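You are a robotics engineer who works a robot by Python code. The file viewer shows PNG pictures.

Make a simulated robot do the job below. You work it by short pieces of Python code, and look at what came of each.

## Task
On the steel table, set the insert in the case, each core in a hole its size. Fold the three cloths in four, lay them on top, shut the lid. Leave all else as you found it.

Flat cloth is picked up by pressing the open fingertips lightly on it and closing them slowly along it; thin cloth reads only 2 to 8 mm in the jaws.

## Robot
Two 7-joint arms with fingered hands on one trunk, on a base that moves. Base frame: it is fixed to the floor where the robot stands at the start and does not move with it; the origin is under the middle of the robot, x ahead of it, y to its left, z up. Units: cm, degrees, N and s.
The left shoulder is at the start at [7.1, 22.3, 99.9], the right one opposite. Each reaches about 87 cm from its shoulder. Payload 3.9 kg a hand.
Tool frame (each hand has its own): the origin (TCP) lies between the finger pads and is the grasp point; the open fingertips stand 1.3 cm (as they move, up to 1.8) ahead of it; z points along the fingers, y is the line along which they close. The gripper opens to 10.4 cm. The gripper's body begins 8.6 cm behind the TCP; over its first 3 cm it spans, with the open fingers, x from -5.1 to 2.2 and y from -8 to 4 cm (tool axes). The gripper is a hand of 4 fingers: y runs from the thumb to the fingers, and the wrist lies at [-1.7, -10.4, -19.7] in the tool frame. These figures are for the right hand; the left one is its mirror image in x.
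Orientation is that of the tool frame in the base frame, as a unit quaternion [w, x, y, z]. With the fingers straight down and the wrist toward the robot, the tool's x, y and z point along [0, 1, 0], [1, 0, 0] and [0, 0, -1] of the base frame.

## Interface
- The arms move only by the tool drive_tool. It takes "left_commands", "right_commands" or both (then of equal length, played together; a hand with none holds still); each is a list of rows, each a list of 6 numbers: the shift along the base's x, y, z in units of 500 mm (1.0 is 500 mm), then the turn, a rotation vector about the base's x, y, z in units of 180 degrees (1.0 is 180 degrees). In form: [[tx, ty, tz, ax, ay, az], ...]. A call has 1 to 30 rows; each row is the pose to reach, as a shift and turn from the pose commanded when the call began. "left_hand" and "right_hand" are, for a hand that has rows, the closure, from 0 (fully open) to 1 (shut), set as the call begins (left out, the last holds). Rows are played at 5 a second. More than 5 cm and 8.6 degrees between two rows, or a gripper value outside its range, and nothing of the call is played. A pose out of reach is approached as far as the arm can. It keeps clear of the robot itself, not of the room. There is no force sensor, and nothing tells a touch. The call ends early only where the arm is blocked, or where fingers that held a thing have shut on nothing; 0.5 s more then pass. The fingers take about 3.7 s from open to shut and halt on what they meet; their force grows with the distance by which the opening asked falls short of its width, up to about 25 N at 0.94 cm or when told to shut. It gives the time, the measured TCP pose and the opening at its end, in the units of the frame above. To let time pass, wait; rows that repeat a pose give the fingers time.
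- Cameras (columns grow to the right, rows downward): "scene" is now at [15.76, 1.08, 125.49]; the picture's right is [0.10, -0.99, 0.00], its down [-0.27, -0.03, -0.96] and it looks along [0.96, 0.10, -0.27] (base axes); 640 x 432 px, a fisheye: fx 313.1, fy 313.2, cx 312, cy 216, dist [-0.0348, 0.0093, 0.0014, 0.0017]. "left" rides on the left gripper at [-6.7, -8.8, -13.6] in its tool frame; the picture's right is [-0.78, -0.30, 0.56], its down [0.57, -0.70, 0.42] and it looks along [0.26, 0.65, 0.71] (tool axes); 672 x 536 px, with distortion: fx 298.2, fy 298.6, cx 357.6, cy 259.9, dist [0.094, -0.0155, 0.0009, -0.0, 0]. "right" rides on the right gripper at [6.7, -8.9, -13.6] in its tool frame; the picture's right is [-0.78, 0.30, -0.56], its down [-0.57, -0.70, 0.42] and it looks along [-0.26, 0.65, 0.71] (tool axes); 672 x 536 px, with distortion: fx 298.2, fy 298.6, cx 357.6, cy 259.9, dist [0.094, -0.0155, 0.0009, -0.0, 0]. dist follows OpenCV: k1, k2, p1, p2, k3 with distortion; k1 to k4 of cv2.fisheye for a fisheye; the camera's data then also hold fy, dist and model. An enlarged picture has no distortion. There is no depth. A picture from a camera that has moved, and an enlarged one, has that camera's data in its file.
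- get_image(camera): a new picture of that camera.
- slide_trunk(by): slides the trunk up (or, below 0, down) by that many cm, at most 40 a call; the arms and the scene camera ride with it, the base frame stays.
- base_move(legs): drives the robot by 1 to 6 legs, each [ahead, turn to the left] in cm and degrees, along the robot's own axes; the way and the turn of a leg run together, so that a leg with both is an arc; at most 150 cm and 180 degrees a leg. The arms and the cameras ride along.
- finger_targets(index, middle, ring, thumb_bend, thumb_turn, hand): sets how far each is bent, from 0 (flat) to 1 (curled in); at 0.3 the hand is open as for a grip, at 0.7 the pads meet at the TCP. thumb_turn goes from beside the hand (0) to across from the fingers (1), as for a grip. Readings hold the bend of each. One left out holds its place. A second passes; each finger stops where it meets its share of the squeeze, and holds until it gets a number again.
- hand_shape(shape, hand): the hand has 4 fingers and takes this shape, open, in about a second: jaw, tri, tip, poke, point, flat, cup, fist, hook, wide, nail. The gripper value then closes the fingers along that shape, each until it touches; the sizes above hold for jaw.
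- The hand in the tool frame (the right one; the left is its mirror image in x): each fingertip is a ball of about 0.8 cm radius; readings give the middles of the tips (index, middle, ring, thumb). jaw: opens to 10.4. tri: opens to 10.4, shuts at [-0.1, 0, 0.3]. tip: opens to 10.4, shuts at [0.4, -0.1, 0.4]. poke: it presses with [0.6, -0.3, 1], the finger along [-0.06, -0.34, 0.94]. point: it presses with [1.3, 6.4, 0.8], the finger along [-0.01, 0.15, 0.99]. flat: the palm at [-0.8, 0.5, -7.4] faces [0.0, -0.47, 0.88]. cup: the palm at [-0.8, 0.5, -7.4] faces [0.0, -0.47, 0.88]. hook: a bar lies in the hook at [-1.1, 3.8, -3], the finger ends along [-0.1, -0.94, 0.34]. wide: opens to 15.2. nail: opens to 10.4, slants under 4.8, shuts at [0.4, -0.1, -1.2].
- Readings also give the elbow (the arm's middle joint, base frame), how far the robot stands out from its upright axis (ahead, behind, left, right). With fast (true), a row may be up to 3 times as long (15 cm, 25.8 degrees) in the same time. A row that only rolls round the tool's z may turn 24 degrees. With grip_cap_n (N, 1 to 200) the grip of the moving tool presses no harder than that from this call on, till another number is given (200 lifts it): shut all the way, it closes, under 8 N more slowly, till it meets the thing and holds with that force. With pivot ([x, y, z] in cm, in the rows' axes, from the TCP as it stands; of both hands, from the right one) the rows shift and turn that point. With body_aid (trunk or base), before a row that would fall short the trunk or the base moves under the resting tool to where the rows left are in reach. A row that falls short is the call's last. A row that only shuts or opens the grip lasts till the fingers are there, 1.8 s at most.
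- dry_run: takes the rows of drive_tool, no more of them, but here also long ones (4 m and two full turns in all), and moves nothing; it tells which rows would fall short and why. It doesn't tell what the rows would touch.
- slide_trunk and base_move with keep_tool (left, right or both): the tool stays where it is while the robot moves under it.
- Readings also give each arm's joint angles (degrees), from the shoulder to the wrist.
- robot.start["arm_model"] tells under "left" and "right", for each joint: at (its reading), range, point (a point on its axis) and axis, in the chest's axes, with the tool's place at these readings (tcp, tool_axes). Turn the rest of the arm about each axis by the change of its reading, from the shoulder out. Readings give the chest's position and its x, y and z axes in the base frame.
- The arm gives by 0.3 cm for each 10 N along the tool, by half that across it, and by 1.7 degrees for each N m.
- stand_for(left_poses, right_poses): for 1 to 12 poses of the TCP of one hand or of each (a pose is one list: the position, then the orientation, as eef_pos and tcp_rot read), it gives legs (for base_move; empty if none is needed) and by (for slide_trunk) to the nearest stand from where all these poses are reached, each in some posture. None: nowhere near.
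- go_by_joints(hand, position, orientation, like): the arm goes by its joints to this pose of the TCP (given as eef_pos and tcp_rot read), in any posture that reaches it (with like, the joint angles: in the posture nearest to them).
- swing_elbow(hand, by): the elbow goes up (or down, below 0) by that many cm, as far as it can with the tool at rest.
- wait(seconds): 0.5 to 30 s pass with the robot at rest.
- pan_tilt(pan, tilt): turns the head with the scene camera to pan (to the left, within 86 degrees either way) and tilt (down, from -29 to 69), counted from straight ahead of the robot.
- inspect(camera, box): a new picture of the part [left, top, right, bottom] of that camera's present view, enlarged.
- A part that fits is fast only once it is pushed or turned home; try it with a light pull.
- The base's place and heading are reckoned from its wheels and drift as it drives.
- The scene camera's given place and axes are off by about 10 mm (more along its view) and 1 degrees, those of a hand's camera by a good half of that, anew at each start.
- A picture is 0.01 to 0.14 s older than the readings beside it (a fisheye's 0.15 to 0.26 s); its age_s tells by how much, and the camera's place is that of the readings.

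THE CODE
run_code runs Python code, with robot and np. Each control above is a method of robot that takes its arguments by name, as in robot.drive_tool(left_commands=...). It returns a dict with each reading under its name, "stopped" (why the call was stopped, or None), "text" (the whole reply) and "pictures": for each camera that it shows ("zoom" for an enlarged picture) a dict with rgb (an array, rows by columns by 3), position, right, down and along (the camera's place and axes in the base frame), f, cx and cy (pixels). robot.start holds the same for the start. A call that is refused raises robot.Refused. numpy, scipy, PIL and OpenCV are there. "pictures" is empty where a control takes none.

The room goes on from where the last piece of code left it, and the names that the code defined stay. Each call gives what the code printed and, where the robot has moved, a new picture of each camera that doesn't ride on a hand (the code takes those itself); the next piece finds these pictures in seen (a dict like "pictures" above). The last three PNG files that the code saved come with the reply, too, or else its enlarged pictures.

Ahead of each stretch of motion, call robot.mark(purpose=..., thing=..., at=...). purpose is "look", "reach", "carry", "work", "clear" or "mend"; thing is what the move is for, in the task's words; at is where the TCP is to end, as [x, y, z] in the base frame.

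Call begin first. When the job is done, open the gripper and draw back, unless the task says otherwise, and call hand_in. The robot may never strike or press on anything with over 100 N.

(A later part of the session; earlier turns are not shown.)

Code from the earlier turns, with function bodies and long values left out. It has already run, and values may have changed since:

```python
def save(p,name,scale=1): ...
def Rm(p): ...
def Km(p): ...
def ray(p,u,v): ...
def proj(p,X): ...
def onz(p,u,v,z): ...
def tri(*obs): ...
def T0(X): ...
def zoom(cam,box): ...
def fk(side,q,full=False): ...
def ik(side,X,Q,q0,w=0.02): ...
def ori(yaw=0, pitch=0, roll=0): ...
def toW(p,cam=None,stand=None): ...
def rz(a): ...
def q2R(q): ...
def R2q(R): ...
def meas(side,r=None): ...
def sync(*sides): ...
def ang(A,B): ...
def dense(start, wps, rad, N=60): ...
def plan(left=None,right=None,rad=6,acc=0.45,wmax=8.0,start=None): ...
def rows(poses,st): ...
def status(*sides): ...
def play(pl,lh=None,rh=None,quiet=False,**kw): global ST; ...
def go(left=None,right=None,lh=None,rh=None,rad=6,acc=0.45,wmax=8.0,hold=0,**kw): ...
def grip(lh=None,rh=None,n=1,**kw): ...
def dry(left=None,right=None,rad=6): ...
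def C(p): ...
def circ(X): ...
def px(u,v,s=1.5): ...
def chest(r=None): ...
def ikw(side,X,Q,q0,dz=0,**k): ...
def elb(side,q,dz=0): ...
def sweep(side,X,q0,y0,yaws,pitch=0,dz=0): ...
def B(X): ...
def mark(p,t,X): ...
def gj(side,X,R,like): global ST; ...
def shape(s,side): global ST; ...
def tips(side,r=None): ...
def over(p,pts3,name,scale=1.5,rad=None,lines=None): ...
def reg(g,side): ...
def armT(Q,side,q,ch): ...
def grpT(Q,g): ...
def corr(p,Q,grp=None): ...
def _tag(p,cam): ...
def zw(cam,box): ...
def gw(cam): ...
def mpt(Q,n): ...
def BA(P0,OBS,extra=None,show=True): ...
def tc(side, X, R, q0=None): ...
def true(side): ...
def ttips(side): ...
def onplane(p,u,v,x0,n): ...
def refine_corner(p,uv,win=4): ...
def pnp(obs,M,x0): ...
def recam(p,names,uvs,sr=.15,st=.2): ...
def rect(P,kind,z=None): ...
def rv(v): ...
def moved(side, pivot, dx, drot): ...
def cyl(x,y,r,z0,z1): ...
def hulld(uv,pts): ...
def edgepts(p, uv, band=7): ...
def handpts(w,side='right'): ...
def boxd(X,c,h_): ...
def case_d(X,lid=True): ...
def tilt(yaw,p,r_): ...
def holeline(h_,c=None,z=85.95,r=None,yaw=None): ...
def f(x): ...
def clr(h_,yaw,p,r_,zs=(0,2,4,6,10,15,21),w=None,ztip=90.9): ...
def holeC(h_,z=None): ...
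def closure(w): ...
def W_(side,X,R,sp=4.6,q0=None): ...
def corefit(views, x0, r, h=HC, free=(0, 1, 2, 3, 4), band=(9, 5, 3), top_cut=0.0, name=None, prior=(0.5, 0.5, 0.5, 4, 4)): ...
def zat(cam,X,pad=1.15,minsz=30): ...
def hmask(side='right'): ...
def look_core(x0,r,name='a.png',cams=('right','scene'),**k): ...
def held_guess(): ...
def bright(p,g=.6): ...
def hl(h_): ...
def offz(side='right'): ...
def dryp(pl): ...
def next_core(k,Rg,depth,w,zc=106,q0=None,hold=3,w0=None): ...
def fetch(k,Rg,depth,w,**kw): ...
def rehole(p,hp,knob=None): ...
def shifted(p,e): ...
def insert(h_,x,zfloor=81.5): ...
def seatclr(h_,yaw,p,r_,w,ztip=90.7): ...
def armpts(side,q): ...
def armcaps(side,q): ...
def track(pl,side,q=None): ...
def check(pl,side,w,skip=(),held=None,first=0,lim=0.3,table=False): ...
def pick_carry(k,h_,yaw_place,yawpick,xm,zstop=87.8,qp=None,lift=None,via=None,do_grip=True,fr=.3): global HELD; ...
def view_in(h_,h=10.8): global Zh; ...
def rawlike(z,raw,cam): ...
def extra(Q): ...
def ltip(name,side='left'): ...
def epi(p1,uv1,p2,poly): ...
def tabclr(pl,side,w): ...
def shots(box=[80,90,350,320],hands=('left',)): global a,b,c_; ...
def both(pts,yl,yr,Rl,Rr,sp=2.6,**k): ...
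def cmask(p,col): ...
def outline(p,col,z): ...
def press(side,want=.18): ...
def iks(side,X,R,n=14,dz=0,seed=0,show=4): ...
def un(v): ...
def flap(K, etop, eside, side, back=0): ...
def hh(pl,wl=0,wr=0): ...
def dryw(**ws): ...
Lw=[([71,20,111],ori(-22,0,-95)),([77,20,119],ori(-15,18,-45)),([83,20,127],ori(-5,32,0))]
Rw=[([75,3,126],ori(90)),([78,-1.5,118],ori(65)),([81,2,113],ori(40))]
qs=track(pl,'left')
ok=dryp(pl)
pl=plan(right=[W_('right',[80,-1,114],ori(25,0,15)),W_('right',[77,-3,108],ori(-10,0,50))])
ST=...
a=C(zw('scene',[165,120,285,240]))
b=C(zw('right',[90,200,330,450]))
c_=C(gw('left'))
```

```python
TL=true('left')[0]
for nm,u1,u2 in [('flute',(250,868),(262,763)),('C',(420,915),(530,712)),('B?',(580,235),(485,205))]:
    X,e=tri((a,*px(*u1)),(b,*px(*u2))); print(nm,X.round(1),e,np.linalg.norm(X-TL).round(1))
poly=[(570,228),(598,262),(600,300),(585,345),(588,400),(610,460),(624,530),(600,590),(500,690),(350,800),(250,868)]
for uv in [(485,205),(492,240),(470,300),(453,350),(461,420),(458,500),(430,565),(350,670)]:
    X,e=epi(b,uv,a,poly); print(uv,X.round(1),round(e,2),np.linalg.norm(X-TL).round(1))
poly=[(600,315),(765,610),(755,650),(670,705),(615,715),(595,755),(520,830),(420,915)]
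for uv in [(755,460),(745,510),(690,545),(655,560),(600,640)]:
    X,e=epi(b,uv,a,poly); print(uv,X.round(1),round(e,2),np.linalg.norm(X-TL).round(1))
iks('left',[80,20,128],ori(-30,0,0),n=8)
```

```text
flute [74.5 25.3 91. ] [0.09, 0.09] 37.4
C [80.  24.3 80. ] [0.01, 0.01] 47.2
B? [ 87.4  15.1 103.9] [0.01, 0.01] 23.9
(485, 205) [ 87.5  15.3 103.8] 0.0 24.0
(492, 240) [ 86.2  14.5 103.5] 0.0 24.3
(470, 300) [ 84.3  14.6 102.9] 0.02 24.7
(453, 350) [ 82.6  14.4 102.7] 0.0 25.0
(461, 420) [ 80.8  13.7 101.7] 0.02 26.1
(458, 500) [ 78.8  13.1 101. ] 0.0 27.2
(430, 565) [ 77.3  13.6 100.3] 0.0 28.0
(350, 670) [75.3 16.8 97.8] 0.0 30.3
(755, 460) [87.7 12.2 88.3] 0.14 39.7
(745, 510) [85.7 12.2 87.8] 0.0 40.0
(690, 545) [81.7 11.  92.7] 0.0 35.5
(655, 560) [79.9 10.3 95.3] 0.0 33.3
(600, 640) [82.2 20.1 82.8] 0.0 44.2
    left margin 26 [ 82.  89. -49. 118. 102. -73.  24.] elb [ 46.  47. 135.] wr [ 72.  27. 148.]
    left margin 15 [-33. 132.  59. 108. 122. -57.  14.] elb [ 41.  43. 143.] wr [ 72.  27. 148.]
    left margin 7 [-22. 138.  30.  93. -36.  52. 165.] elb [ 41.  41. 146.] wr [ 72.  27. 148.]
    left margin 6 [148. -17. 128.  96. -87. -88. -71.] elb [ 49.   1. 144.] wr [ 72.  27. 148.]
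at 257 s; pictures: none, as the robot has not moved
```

```python
def jpath(side,q1,n=9):
    q0=np.array(ST[side+'_joint angles']); c,A=chest()
    for t in np.linspace(0,1,n):
        q=q0+(np.array(q1)-q0)*t; x,R=fk(side,q); x=A@x+c; R=A@R; e_,w_,_=armpts(side,q)
        print('  ',x.round(0),'z',R[:,2].round(2),'yaw %.0f'%np.degrees(np.arctan2(R[1,1],R[0,1])),'elb',e_.round(0))
for X,R in [([82,20,128],ori(-5,0,20)),([82,20,128],ori(-40,0,20))]:
    q,e=ikw('left',X,R,[82,60,-60,110,90,-70,24]); print(q.round(),e); jpath('left',q)
```

```text
[113.  80. -85. 121.  80. -86.  52.] 0.0008702803461348059
   [ 83.  20. 127.] z [ 0.53 -0.05 -0.85] yaw -5 elb [ 38.  47. 138.]
   [ 84.  27. 129.] z [ 0.53  0.04 -0.85] yaw 4 elb [ 36.  48. 137.]
   [ 84.  32. 129.] z [ 0.5   0.06 -0.86] yaw 12 elb [ 36.  49. 135.]
   [ 84.  34. 129.] z [ 0.44  0.03 -0.9 ] yaw 16 elb [ 37.  50. 133.]
   [ 84.  33. 127.] z [ 0.36 -0.01 -0.93] yaw 16 elb [ 39.  50. 131.]
   [ 85.  29. 126.] z [ 0.26 -0.03 -0.96] yaw 11 elb [ 42.  49. 131.]
   [ 85.  25. 126.] z [ 0.16  0.02 -0.99] yaw 4 elb [ 46.  48. 133.]
   [ 84.  21. 126.] z [ 0.08  0.15 -0.98] yaw -2 elb [ 48.  46. 136.]
   [ 82.  20. 128.] z [ 0.03  0.34 -0.94] yaw -5 elb [ 49.  43. 141.]
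[ 92.  88. -61. 122.  89. -70.  14.] 0.0007313482821464605
   [ 83.  20. 127.] z [ 0.53 -0.05 -0.85] yaw -5 elb [ 38.  47. 138.]
   [ 84.  26. 129.] z [ 0.52  0.06 -0.85] yaw -2 elb [ 37.  48. 137.]
   [ 83.  30. 130.] z [ 0.49  0.11 -0.86] yaw -0 elb [ 36.  49. 136.]
   [ 83.  32. 129.] z [ 0.45  0.12 -0.89] yaw -1 elb [ 36.  50. 134.]
   [ 83.  32. 129.] z [ 0.39  0.11 -0.91] yaw -4 elb [ 37.  50. 133.]
   [ 84.  30. 128.] z [ 0.33  0.1  -0.94] yaw -11 elb [ 39.  50. 132.]
   [ 84.  27. 127.] z [ 0.28  0.11 -0.95] yaw -20 elb [ 42.  49. 132.]
   [ 83.  23. 127.] z [ 0.24  0.17 -0.96] yaw -30 elb [ 45.  48. 134.]
   [ 82.  20. 128.] z [ 0.22  0.26 -0.94] yaw -40 elb [ 47.  46. 136.]
at 257 s; pictures: none, as the robot has not moved
```

```python
mark('mend','teal cloth: let it hang free from the corner',[82,20,130])
gj('left',[82,20,130],ori(-10,0,20),[100,70,-70,118,88,-85,42])
ST=robot.wait(seconds=1.5)
a=C(zw('scene',[130,30,330,250])); save(bright(a,.7),'a.png',1.5)
b=C(zw('right',[0,120,330,450])); save(bright(b,.7),'b.png',1.5)
c_=C(gw('left')); save(bright(c_,.7),'c.png',1.5)
```

```text
Traceback (most recent call last):
  File "code113", line 3, in <module>
    gj('left',[82,20,130],ori(-10,0,20),[100,70,-70,118,88,-85,42])
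    ~~^^^^^^^^^^^^^^^^^^^^^^^^^^^^^^^^^^^^^^^^^^^^^^^^^^^^^^^^^^^^^
  File "code15", line 6, in gj
    ST=robot.go_by_joints(hand=side,position=[float(v) for v in WR@np.array(X,float)],orientation=[float(v) for v in R2q(WR@R)],like=[float(v) for v in like])
Refused: it found no way there; nothing moved
at 257 s; pictures: scene
```

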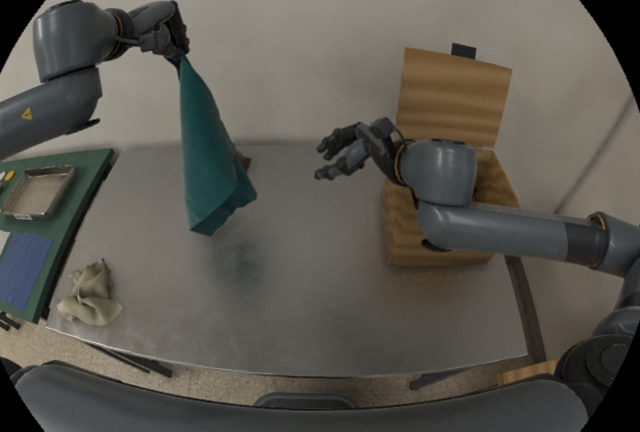

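```python
c,A=chest(); q0=np.array(ST['left_joint angles']); x0=true('left')[0]
cands=[]
for X,R in [([82,24,128],ori(-10,0,10)),([82,24,127],ori(-15,0,0)),([83,24,127],ori(-10,12,0))]:
    for like in ([82,89,-49,118,95,-70,28],[70,60,-45,120,95,-75,25],[45,100,-20,120,85,-65,35]):
        q,e=ikw('left',X,R,like,w=0.0005)
        ps=np.array([A@fk('left',q0+(q-q0)*t)[0]+c for t in np.linspace(0,1,15)])
        print(X,q.round(),round(e,2),'dev',np.linalg.norm(ps-(x0+X)/2,axis=1).max().round(1),'zmin',ps[:,2].min().round(1)); cands.append((X,R,q))
for X,R,q in cands:
    try: gj('left',X,R,q); break
    except robot.Refused as ex: print('refused',ex)
ST=robot.wait(seconds=1.5)
a=C(zw('scene',[110,30,330,250])); save(bright(a,.7),'a.png',1.5)
b=C(zw('right',[0,120,330,450])); save(bright(b,.7),'b.png',1.5)
c_=C(gw('left')); save(bright(c_,.7),'c.png',1.5)
```

```text
[82, 24, 128] [ 89.  88. -59. 120.  84. -82.  42.] 0.0 dev 12.8 zmin 127.2
[82, 24, 128] [ 71.  80. -37. 119.  78. -91.  40.] 0.0 dev 15.1 zmin 127.2
[82, 24, 128] [ 69.  79. -34. 118.  77. -93.  40.] 0.0 dev 15.6 zmin 127.2
[82, 24, 127] [ 83.  92. -54. 118.  94. -73.  35.] 0.0 dev 12.2 zmin 126.6
[82, 24, 127] [ 60.  79. -24. 116.  84. -87.  35.] 0.0 dev 15.6 zmin 126.8
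[82, 24, 127] [ 67.  85. -34. 117.  89. -81.  36.] 0.0 dev 13.9 zmin 126.8
[83, 24, 127] [ 70.  97. -45. 126.  80. -63.  47.] 0.0 dev 9.2 zmin 127.0
[83, 24, 127] [ 47.  79. -16. 124.  71. -79.  43.] 0.0 dev 13.6 zmin 127.0
[83, 24, 127] [ 54.  89. -26. 125.  76. -71.  45.] 0.0 dev 11.1 zmin 127.0
refused it found no way there; nothing moved
refused it found no way there; nothing moved
refused it found no way there; nothing moved
refused it found no way there; nothing moved
refused it found no way there; nothing moved
None 260.9
left at [ 82.03  24.03 126.97] off [ 0.03  0.03 -0.03] rot off [-0.36  0.01  0.24] w 0.0 q [ 65  84 -32 117  88 -82  36] elb [ 47.  48. 131.]
at 264 s; pictures: scene, a.png, b.png, c.png
```

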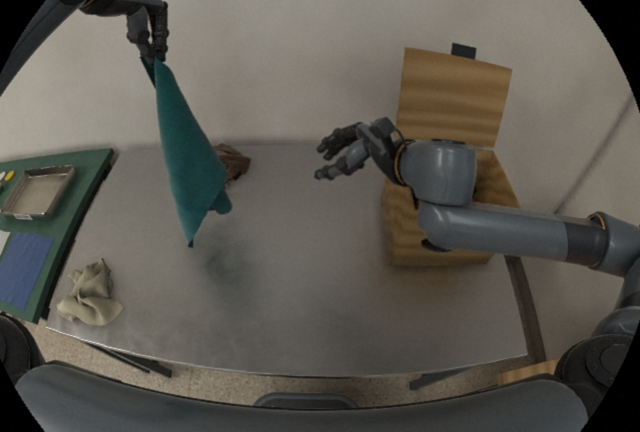

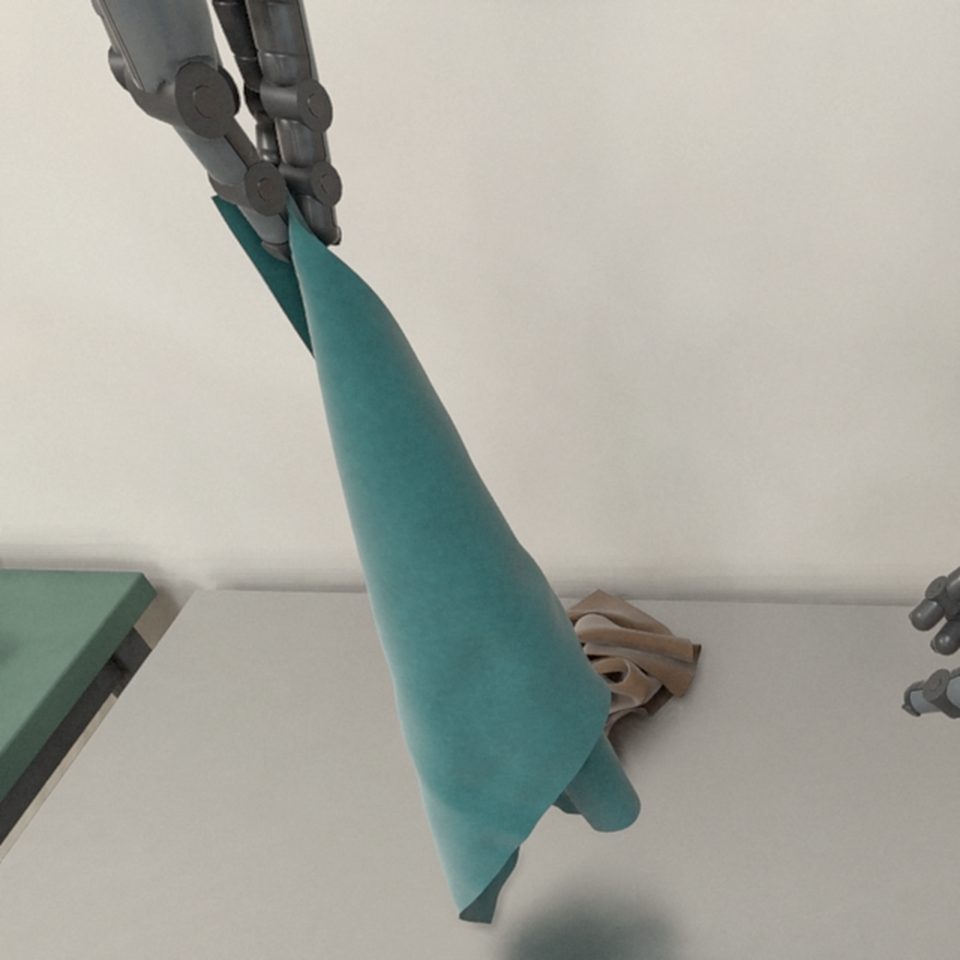

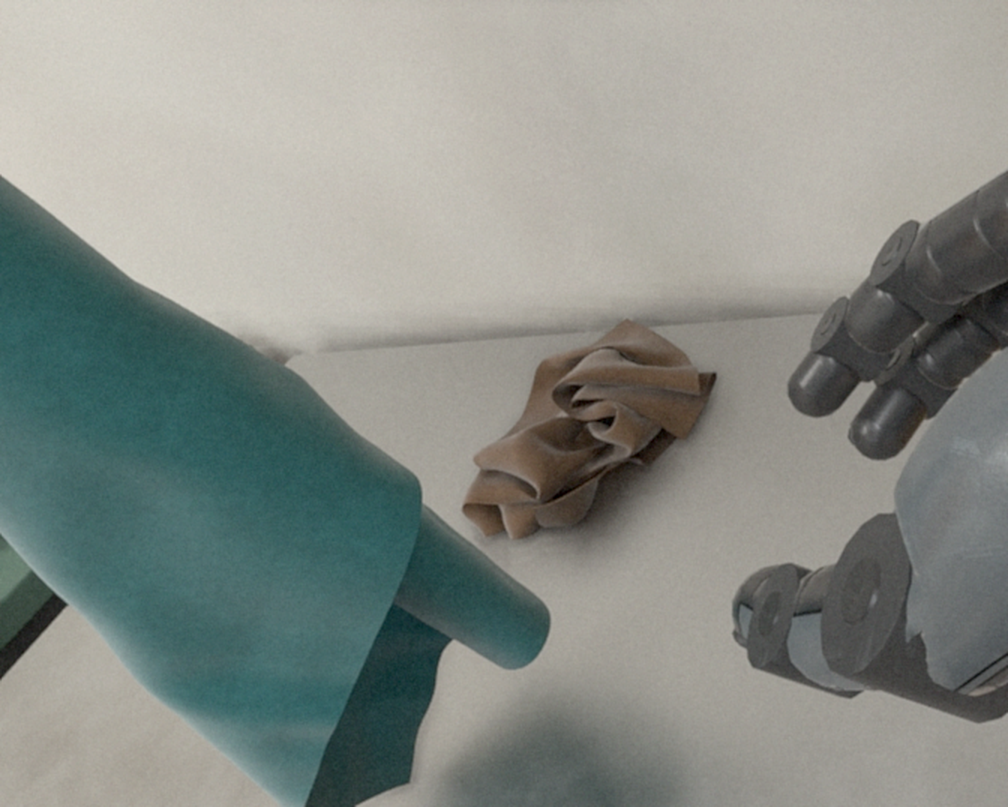

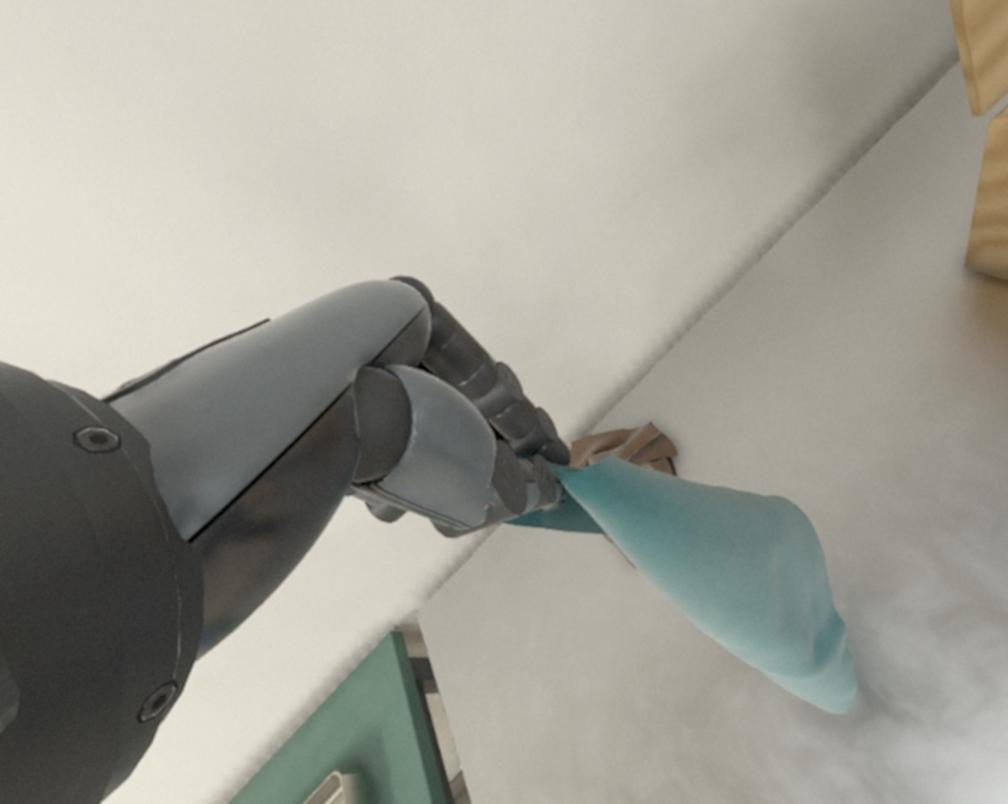

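```python
pl=plan(left=[W_('left',[77,22,129],ori(-100,0,10))],wmax=7)
if dryp(pl) and hh(pl,0,3.8)>3:
    mark('work','teal cloth: turn its next corner to the right hand',[77,22,129])
    play(pl); ST=robot.wait(seconds=1.5)
    a=C(zw('scene',[110,30,330,250])); save(bright(a,.7),'a.png',1.5)
    b=C(zw('right',[0,150,330,480])); save(bright(b,.7),'b.png',1.5)
    c_=C(gw('left')); save(bright(c_,.7),'c.png',1.5)
```

```text
15 rows: every row is in reach
hand-hand 26.1 at row 14
rows 15 t 269.7 chest z 124.88
left at [ 76.96  22.17 129.11] off [0.   0.08 0.  ] rot off [0.01 0.07 0.  ] w 0.0 q [  65   73  -19   99  125 -100  -48] elb [ 51.  46. 128.]
at 271 s; pictures: scene, a.png, b.png, c.png
```

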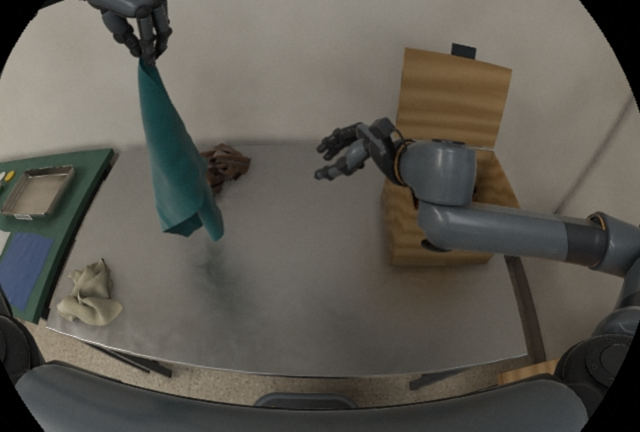

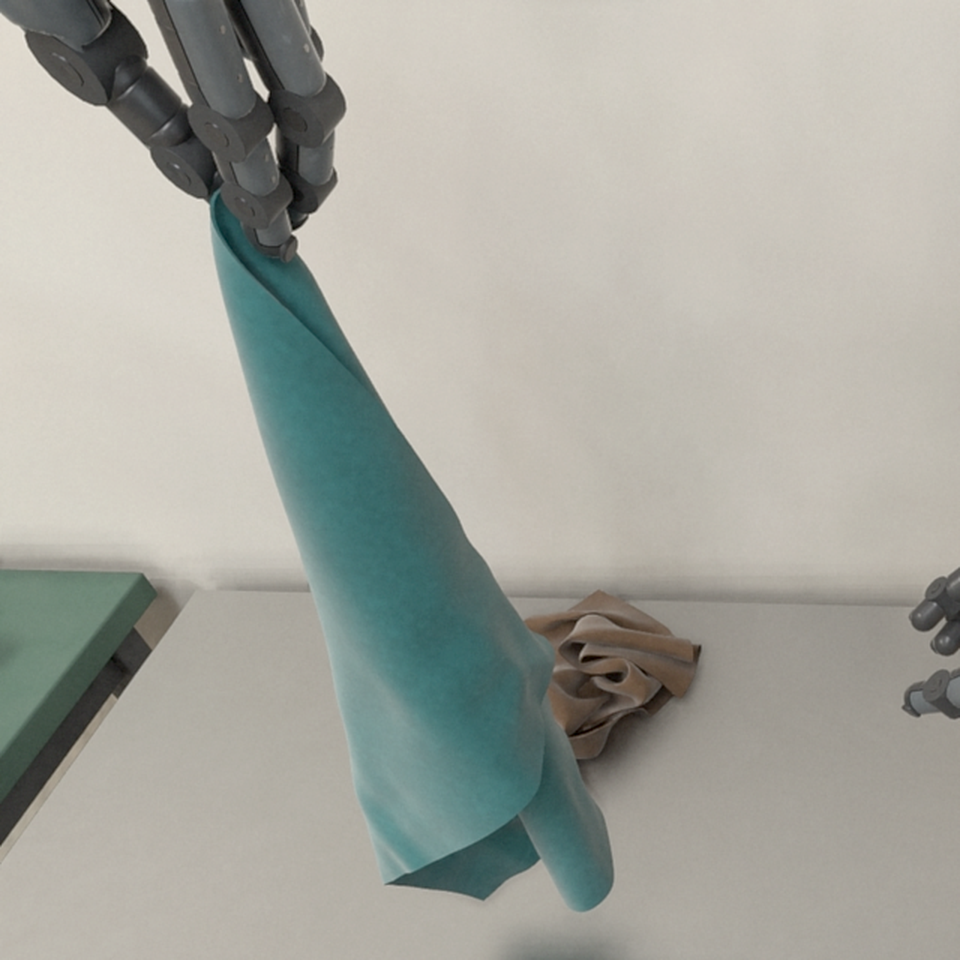

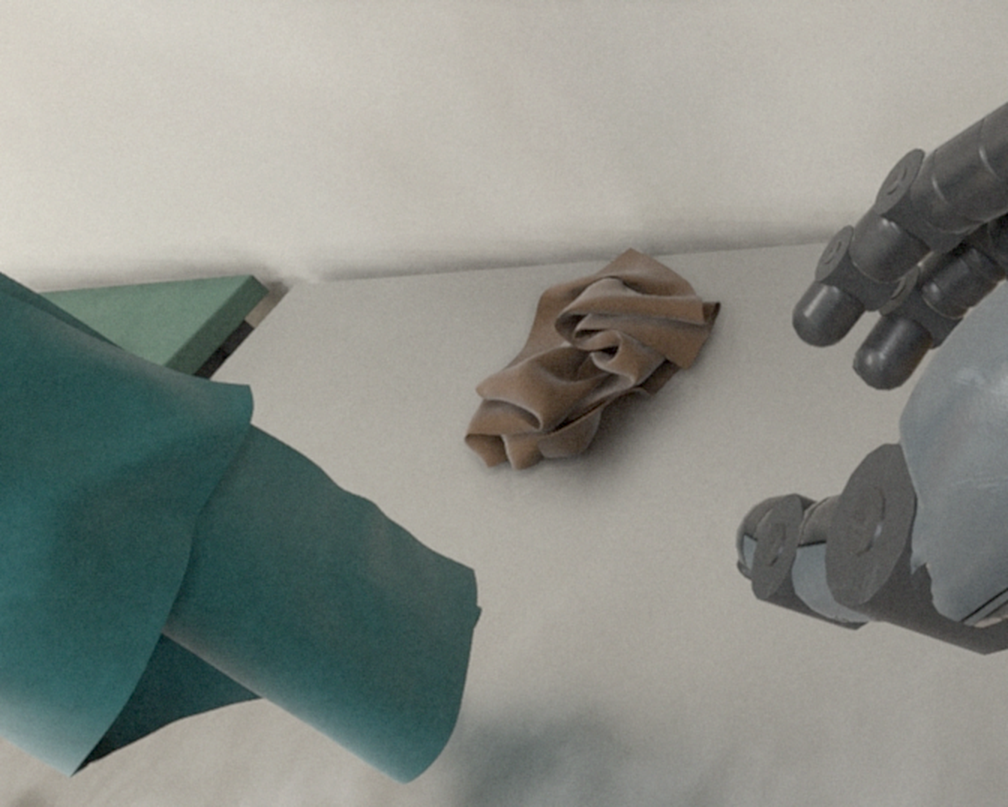

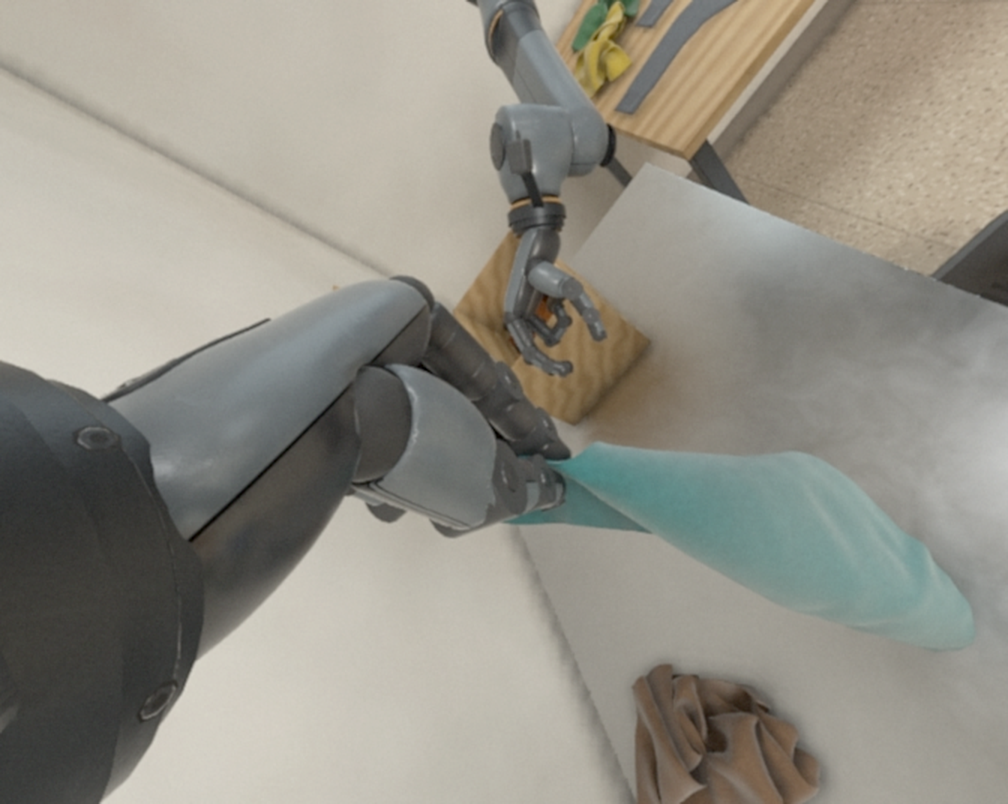

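```python
a=C(zw('scene',[140,130,250,250])); save(bright(a,.6),'a.png',1.5)
b=C(zw('right',[0,200,200,400])); save(bright(b,.55),'b.png',1.5)
b2=C(gw('right')); save(bright(b2,.6),'b2.png',1.5)
```

```text
at 271 s; pictures: a.png, b.png, b2.png
```

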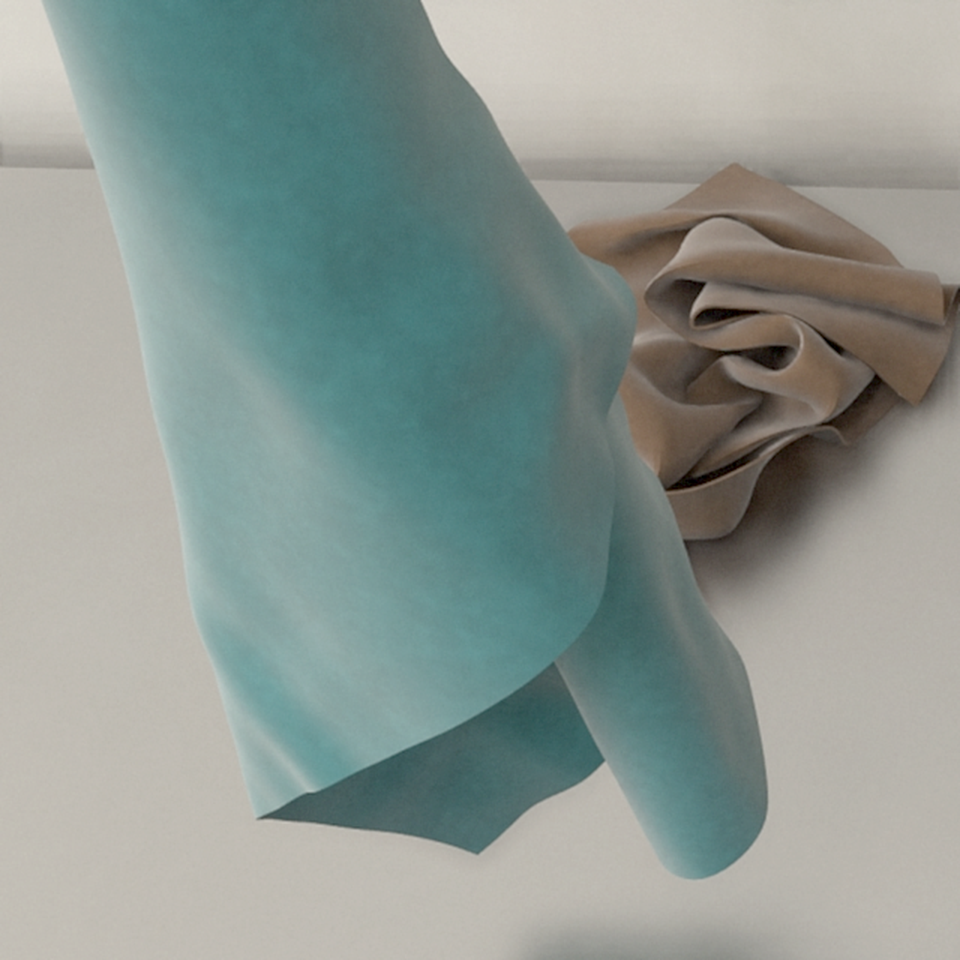

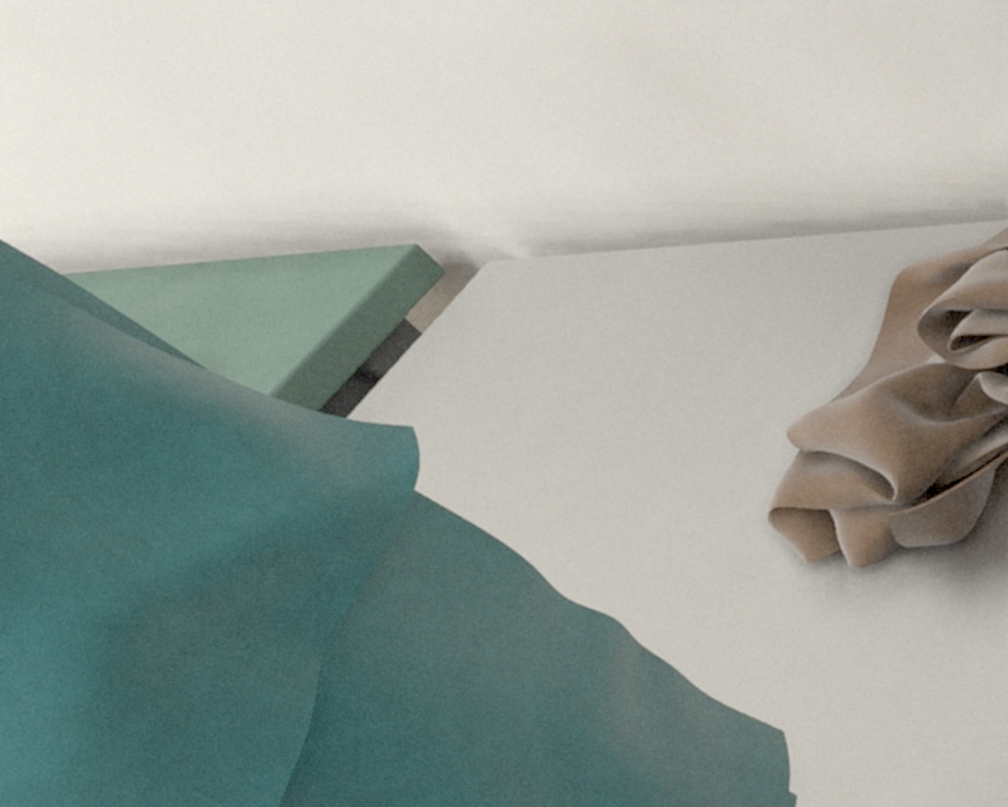

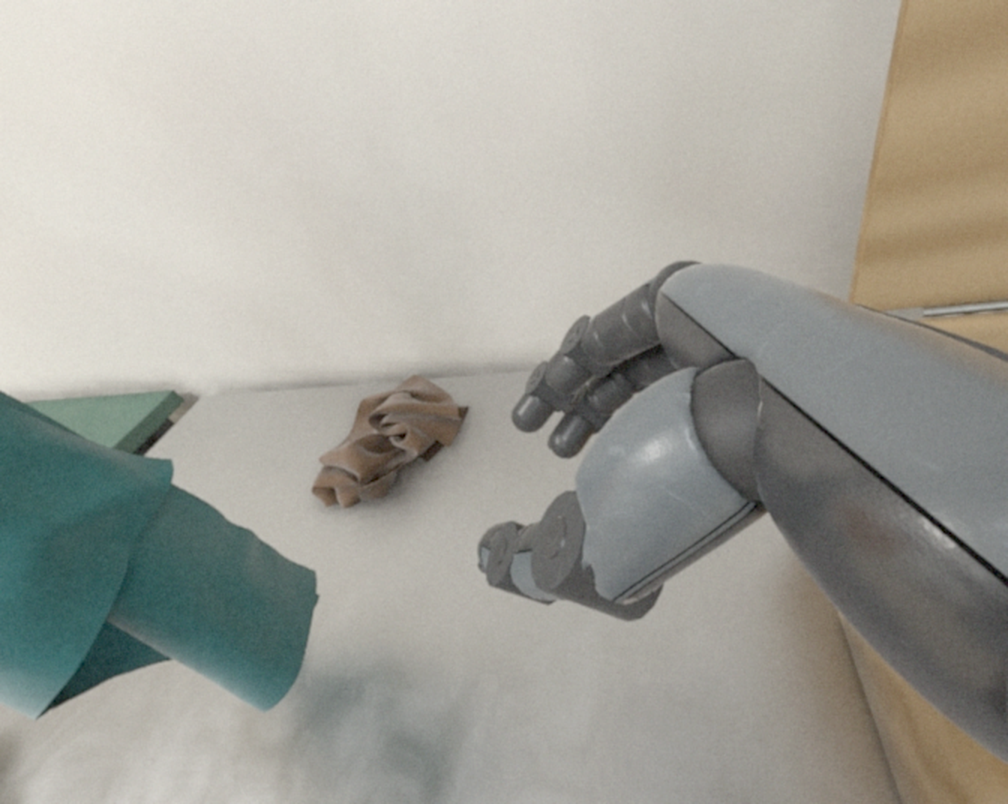

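```python
TL=true('left')[0]; print(TL)
poly=[(585,255),(615,268),(632,295),(635,330),(622,380),(606,420),(611,480),(608,570),(590,620),(555,660),(450,725),(310,793),(258,820)]
for uv in [(413,428),(419,460),(413,495),(380,555),(335,620),(318,680),(305,750),(283,805)]:
    X,e=epi(b,uv,a,poly); print(uv,X.round(1),round(e,2),np.linalg.norm(X-TL).round(1))
for uv in [(120,590),(90,660),(40,715)]:
    X,e=epi(b2,uv,a,poly); print('b2',uv,X.round(1),round(e,2),np.linalg.norm(X-TL).round(1))
poly=[(690,560),(745,660),(768,800),(745,858),(695,880),(660,860)]
for uv in [(315,572),(318,597),(305,650),(290,690),(268,709)]:
    X,e=epi(b2,uv,a,poly); print('in',uv,X.round(1),round(e,2),np.linalg.norm(X-TL).round(1))
```

```text
[ 77.02  22.1  129.01]
(413, 428) [ 80.5  18.8 106. ] 0.0 23.5
(419, 460) [ 79.8  18.3 105.8] 0.0 23.7
(413, 495) [ 79.1  18.2 105.5] 0.0 23.9
(380, 555) [ 77.9  18.2 105.3] 0.02 24.1
(335, 620) [ 76.6  18.3 105.1] 0.0 24.3
(318, 680) [ 75.6  18.3 104.6] 0.02 24.8
(305, 750) [ 74.5  18.1 104. ] 0.02 25.4
(283, 805) [ 73.6  18.  103.8] 0.0 25.8
b2 (120, 590) [ 74.3  18.1 104. ] 0.02 25.5
b2 (90, 660) [ 71.8  18.2 102.9] 0.0 26.9
b2 (40, 715) [ 70.1  21.9 100.6] 0.0 29.3
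in (315, 572) [80.8 19.5 91.1] 0.0 38.2
in (318, 597) [79.2 18.7 90.5] 0.04 38.7
in (305, 650) [75.7 17.5 90.7] 0.04 38.6
in (290, 690) [73.5 17.6 90.3] 0.0 39.1
in (268, 709) [72.1 16.9 92.3] 0.0 37.4
at 271 s; pictures: none, as the robot has not moved
```

```python
for X,R in [([82,22,128],ori(-60,0,60)),([84,22,128],ori(-50,0,60))]:
    pl=plan(left=[W_('left',X,R)],wmax=7); print(track(pl,'left')[-1].round())
    ok=dryp(pl)
    if ok: break
if ok and hh(pl,0,3.8)>3:
    mark('mend','teal cloth: open the pleat at its next corner',X)
    play(pl); ST=robot.wait(seconds=1.5)
    a=C(zw('scene',[110,30,330,250])); save(bright(a,.7),'a.png',1.5)
    b=C(zw('right',[0,120,330,450])); save(bright(b,.7),'b.png',1.5)
    c_=C(gw('left')); save(bright(c_,.7),'c.png',1.5)
```

```text
[ 37.  79. -15. 140.  48. -69. -12.]
12 rows: every row is in reach
hand-hand 23.8 at row 11
rows 12 t 274.1 chest z 124.78
left at [ 82.06  22.08 128.06] off [ 0.03 -0.05  0.01] rot off [-0.05  0.07 -0.14] w 0.0 q [ 43  91 -22 140  51 -60  -6] elb [ 42.  50. 129.]
at 277 s; pictures: scene, a.png, b.png, c.png
```

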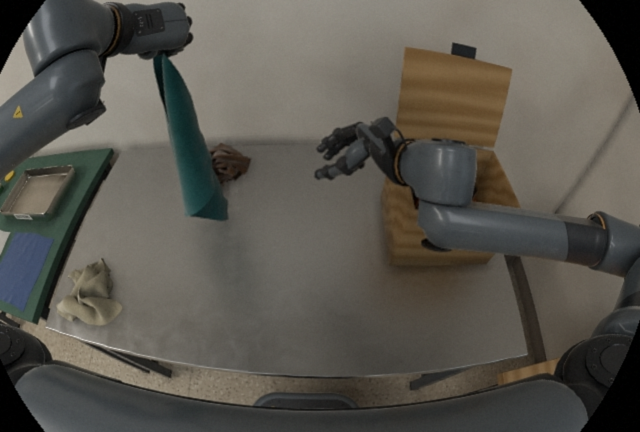

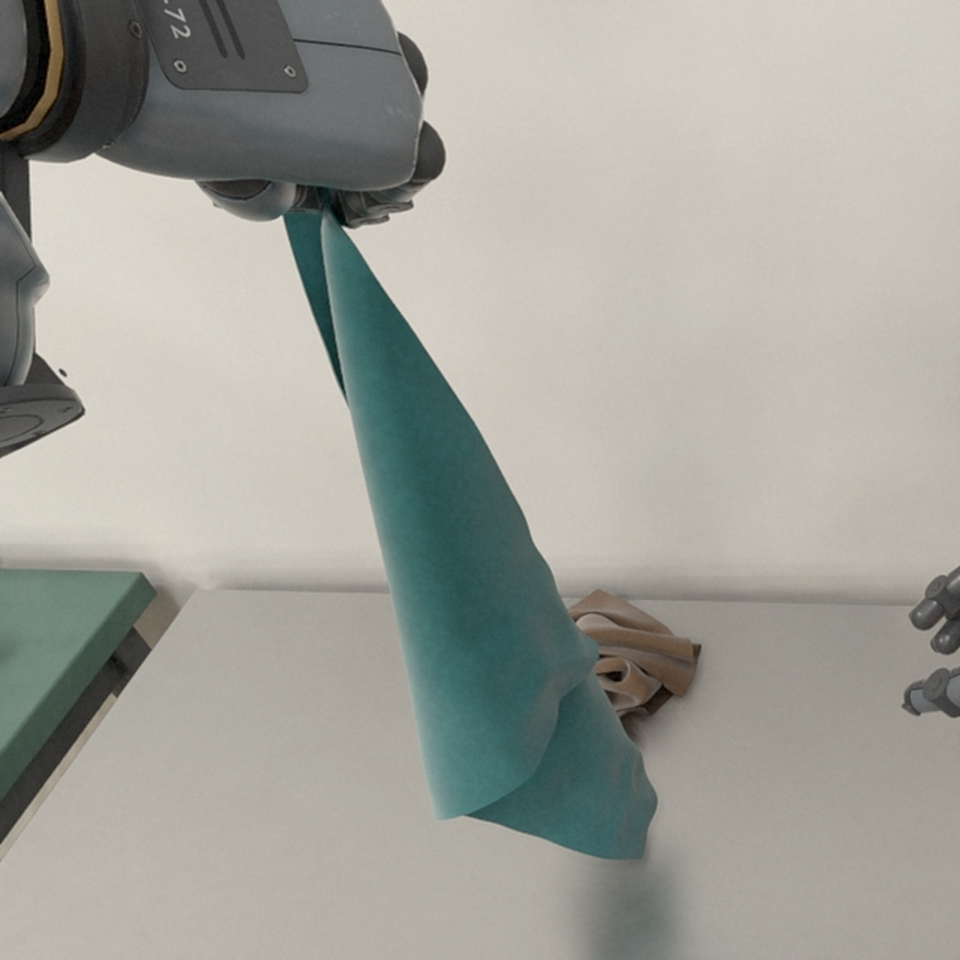

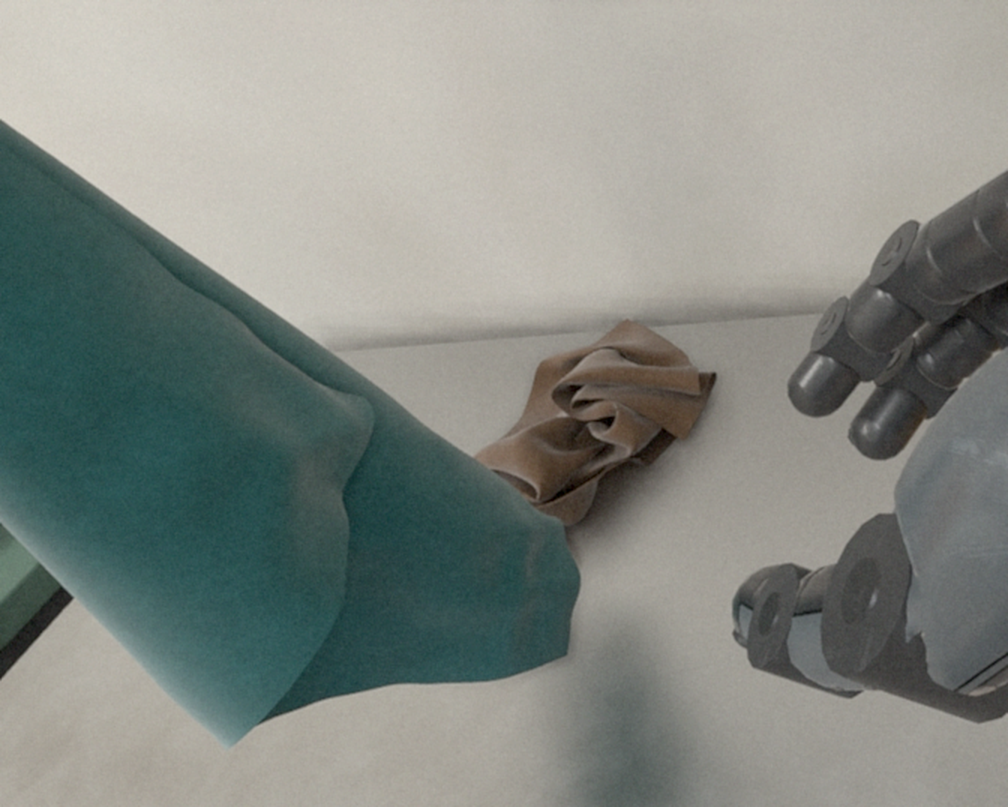

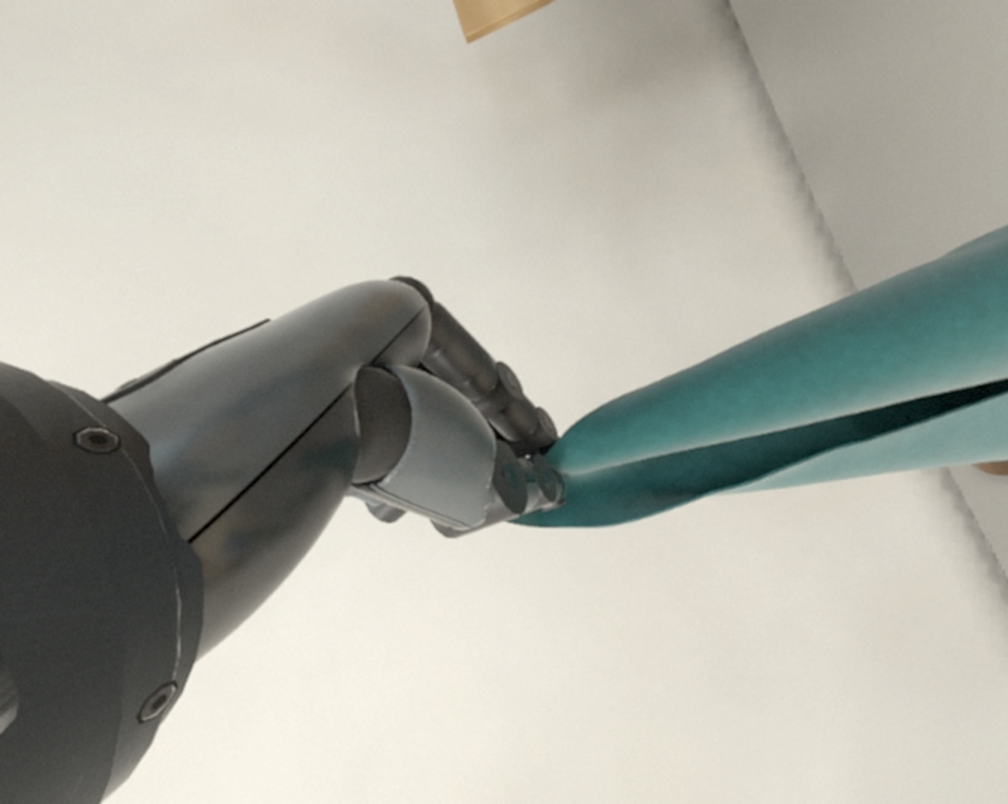

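```python
a=C(zw('scene',[165,135,255,225])); save(bright(a,.6),'a.png',1.5)
b=C(zw('right',[50,215,190,330])); save(bright(b,.5),'b.png',1.5)
b2=C(zw('right',[0,120,330,450])); 
```

```text
at 281 s; pictures: a.png, b.png
```

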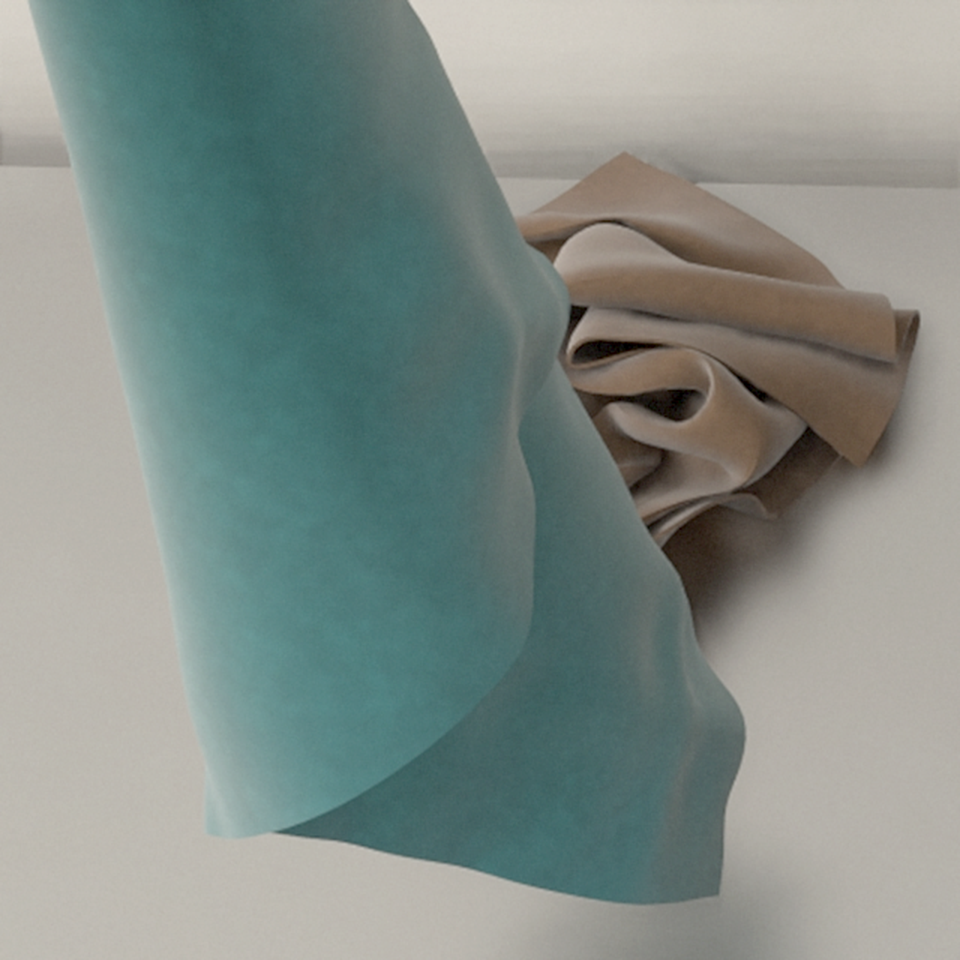

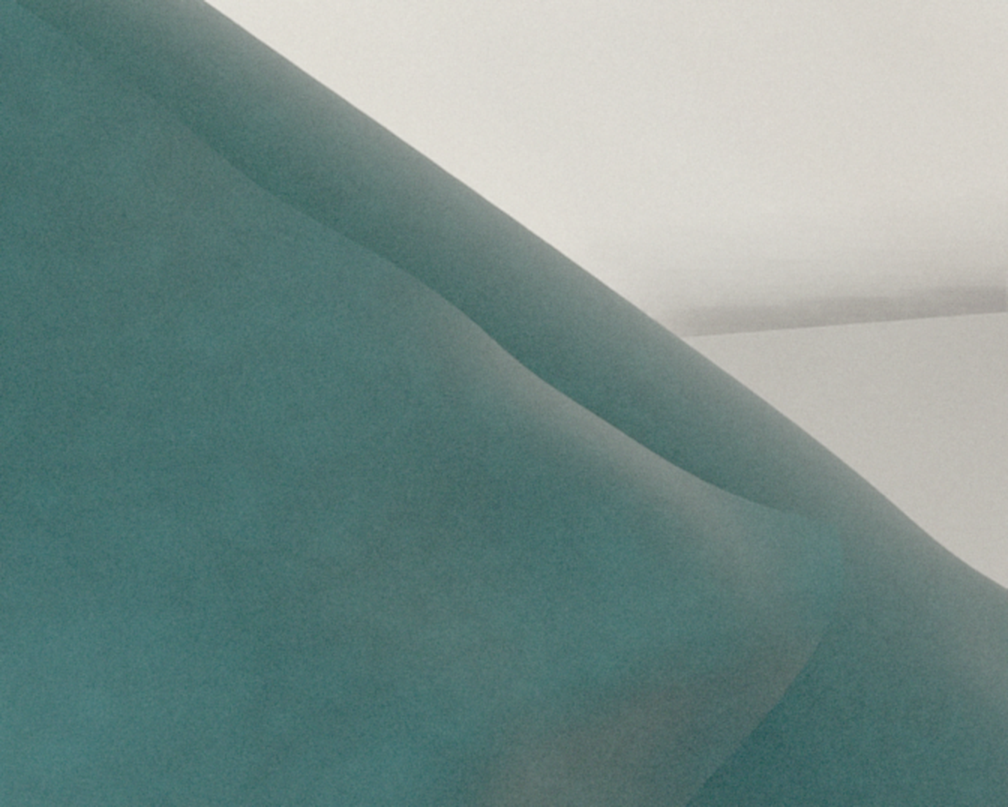

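```python
TL=true('left')[0]; print(TL)
poly=[(525,243),(548,258),(568,295),(566,335),(545,380),(518,430),(533,490),(532,610),(515,665),(450,735),(350,798),(270,832),(210,835)]
for uv in [(800,513),(835,535),(842,580),(815,650),(760,725),(690,803)]:
    X,e=epi(b,uv,a,poly); print(uv,X.round(1),round(e,2),np.linalg.norm(X-TL).round(1))
for uv in [(348,530),(342,610),(310,660),(270,715),(232,746)]:
    X,e=epi(b2,uv,a,poly); print('b2',uv,X.round(1),round(e,2),np.linalg.norm(X-TL).round(1))
poly=[(570,385),(680,580),(700,665),(745,730),(725,800),(719,895),(640,905),(450,868),(280,833)]
for uv in [(450,447),(560,520),(580,580),(568,653),(480,682),(400,686),(330,702)]:
    X,e=epi(b2,uv,a,poly); print('in',uv,X.round(1),round(e,2),np.linalg.norm(X-TL).round(1))
save(bright(b2,.55),'b2.png',1.5)
c_=C(zw('left',[440,100,672,400])); save(bright(c_,.6),'c.png',1.5)
```

```text
[ 81.99  21.96 127.99]
(800, 513) [ 84.9  19.1 103.1] 0.0 25.2
(835, 535) [ 85.   18.9 102.5] 0.0 25.8
(842, 580) [ 84.4  18.7 102.2] 0.0 26.1
(815, 650) [ 83.3  18.7 101.9] 0.0 26.4
(760, 725) [ 82.1  18.9 101.8] 0.0 26.4
(690, 803) [ 80.8  19.  101.8] 0.0 26.3
b2 (348, 530) [ 80.9  19.2 100.7] 0.02 27.5
b2 (342, 610) [78.3 18.9 99. ] 0.02 29.3
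b2 (310, 660) [76.5 19.4 98.7] 0.0 29.9
b2 (270, 715) [75.3 22.7 96.2] 0.24 32.5
b2 (232, 746) [73.8 21.8 97.9] 0.56 31.2
in (450, 447) [87.7 20.6 97. ] 0.5 31.5
in (560, 520) [89.8 20.4 87.6] 0.02 41.1
in (580, 580) [87.  18.9 85.5] 0.0 42.9
in (568, 653) [85.7 22.9 78.4] 0.0 49.7
in (480, 682) [77.9 15.8 93.6] 0.0 35.2
in (400, 686) [75.5 14.2 99.2] 0.02 30.5
in (330, 702) [ 74.   13.8 101.9] 0.0 28.5
at 281 s; pictures: b2.png, c.png
```

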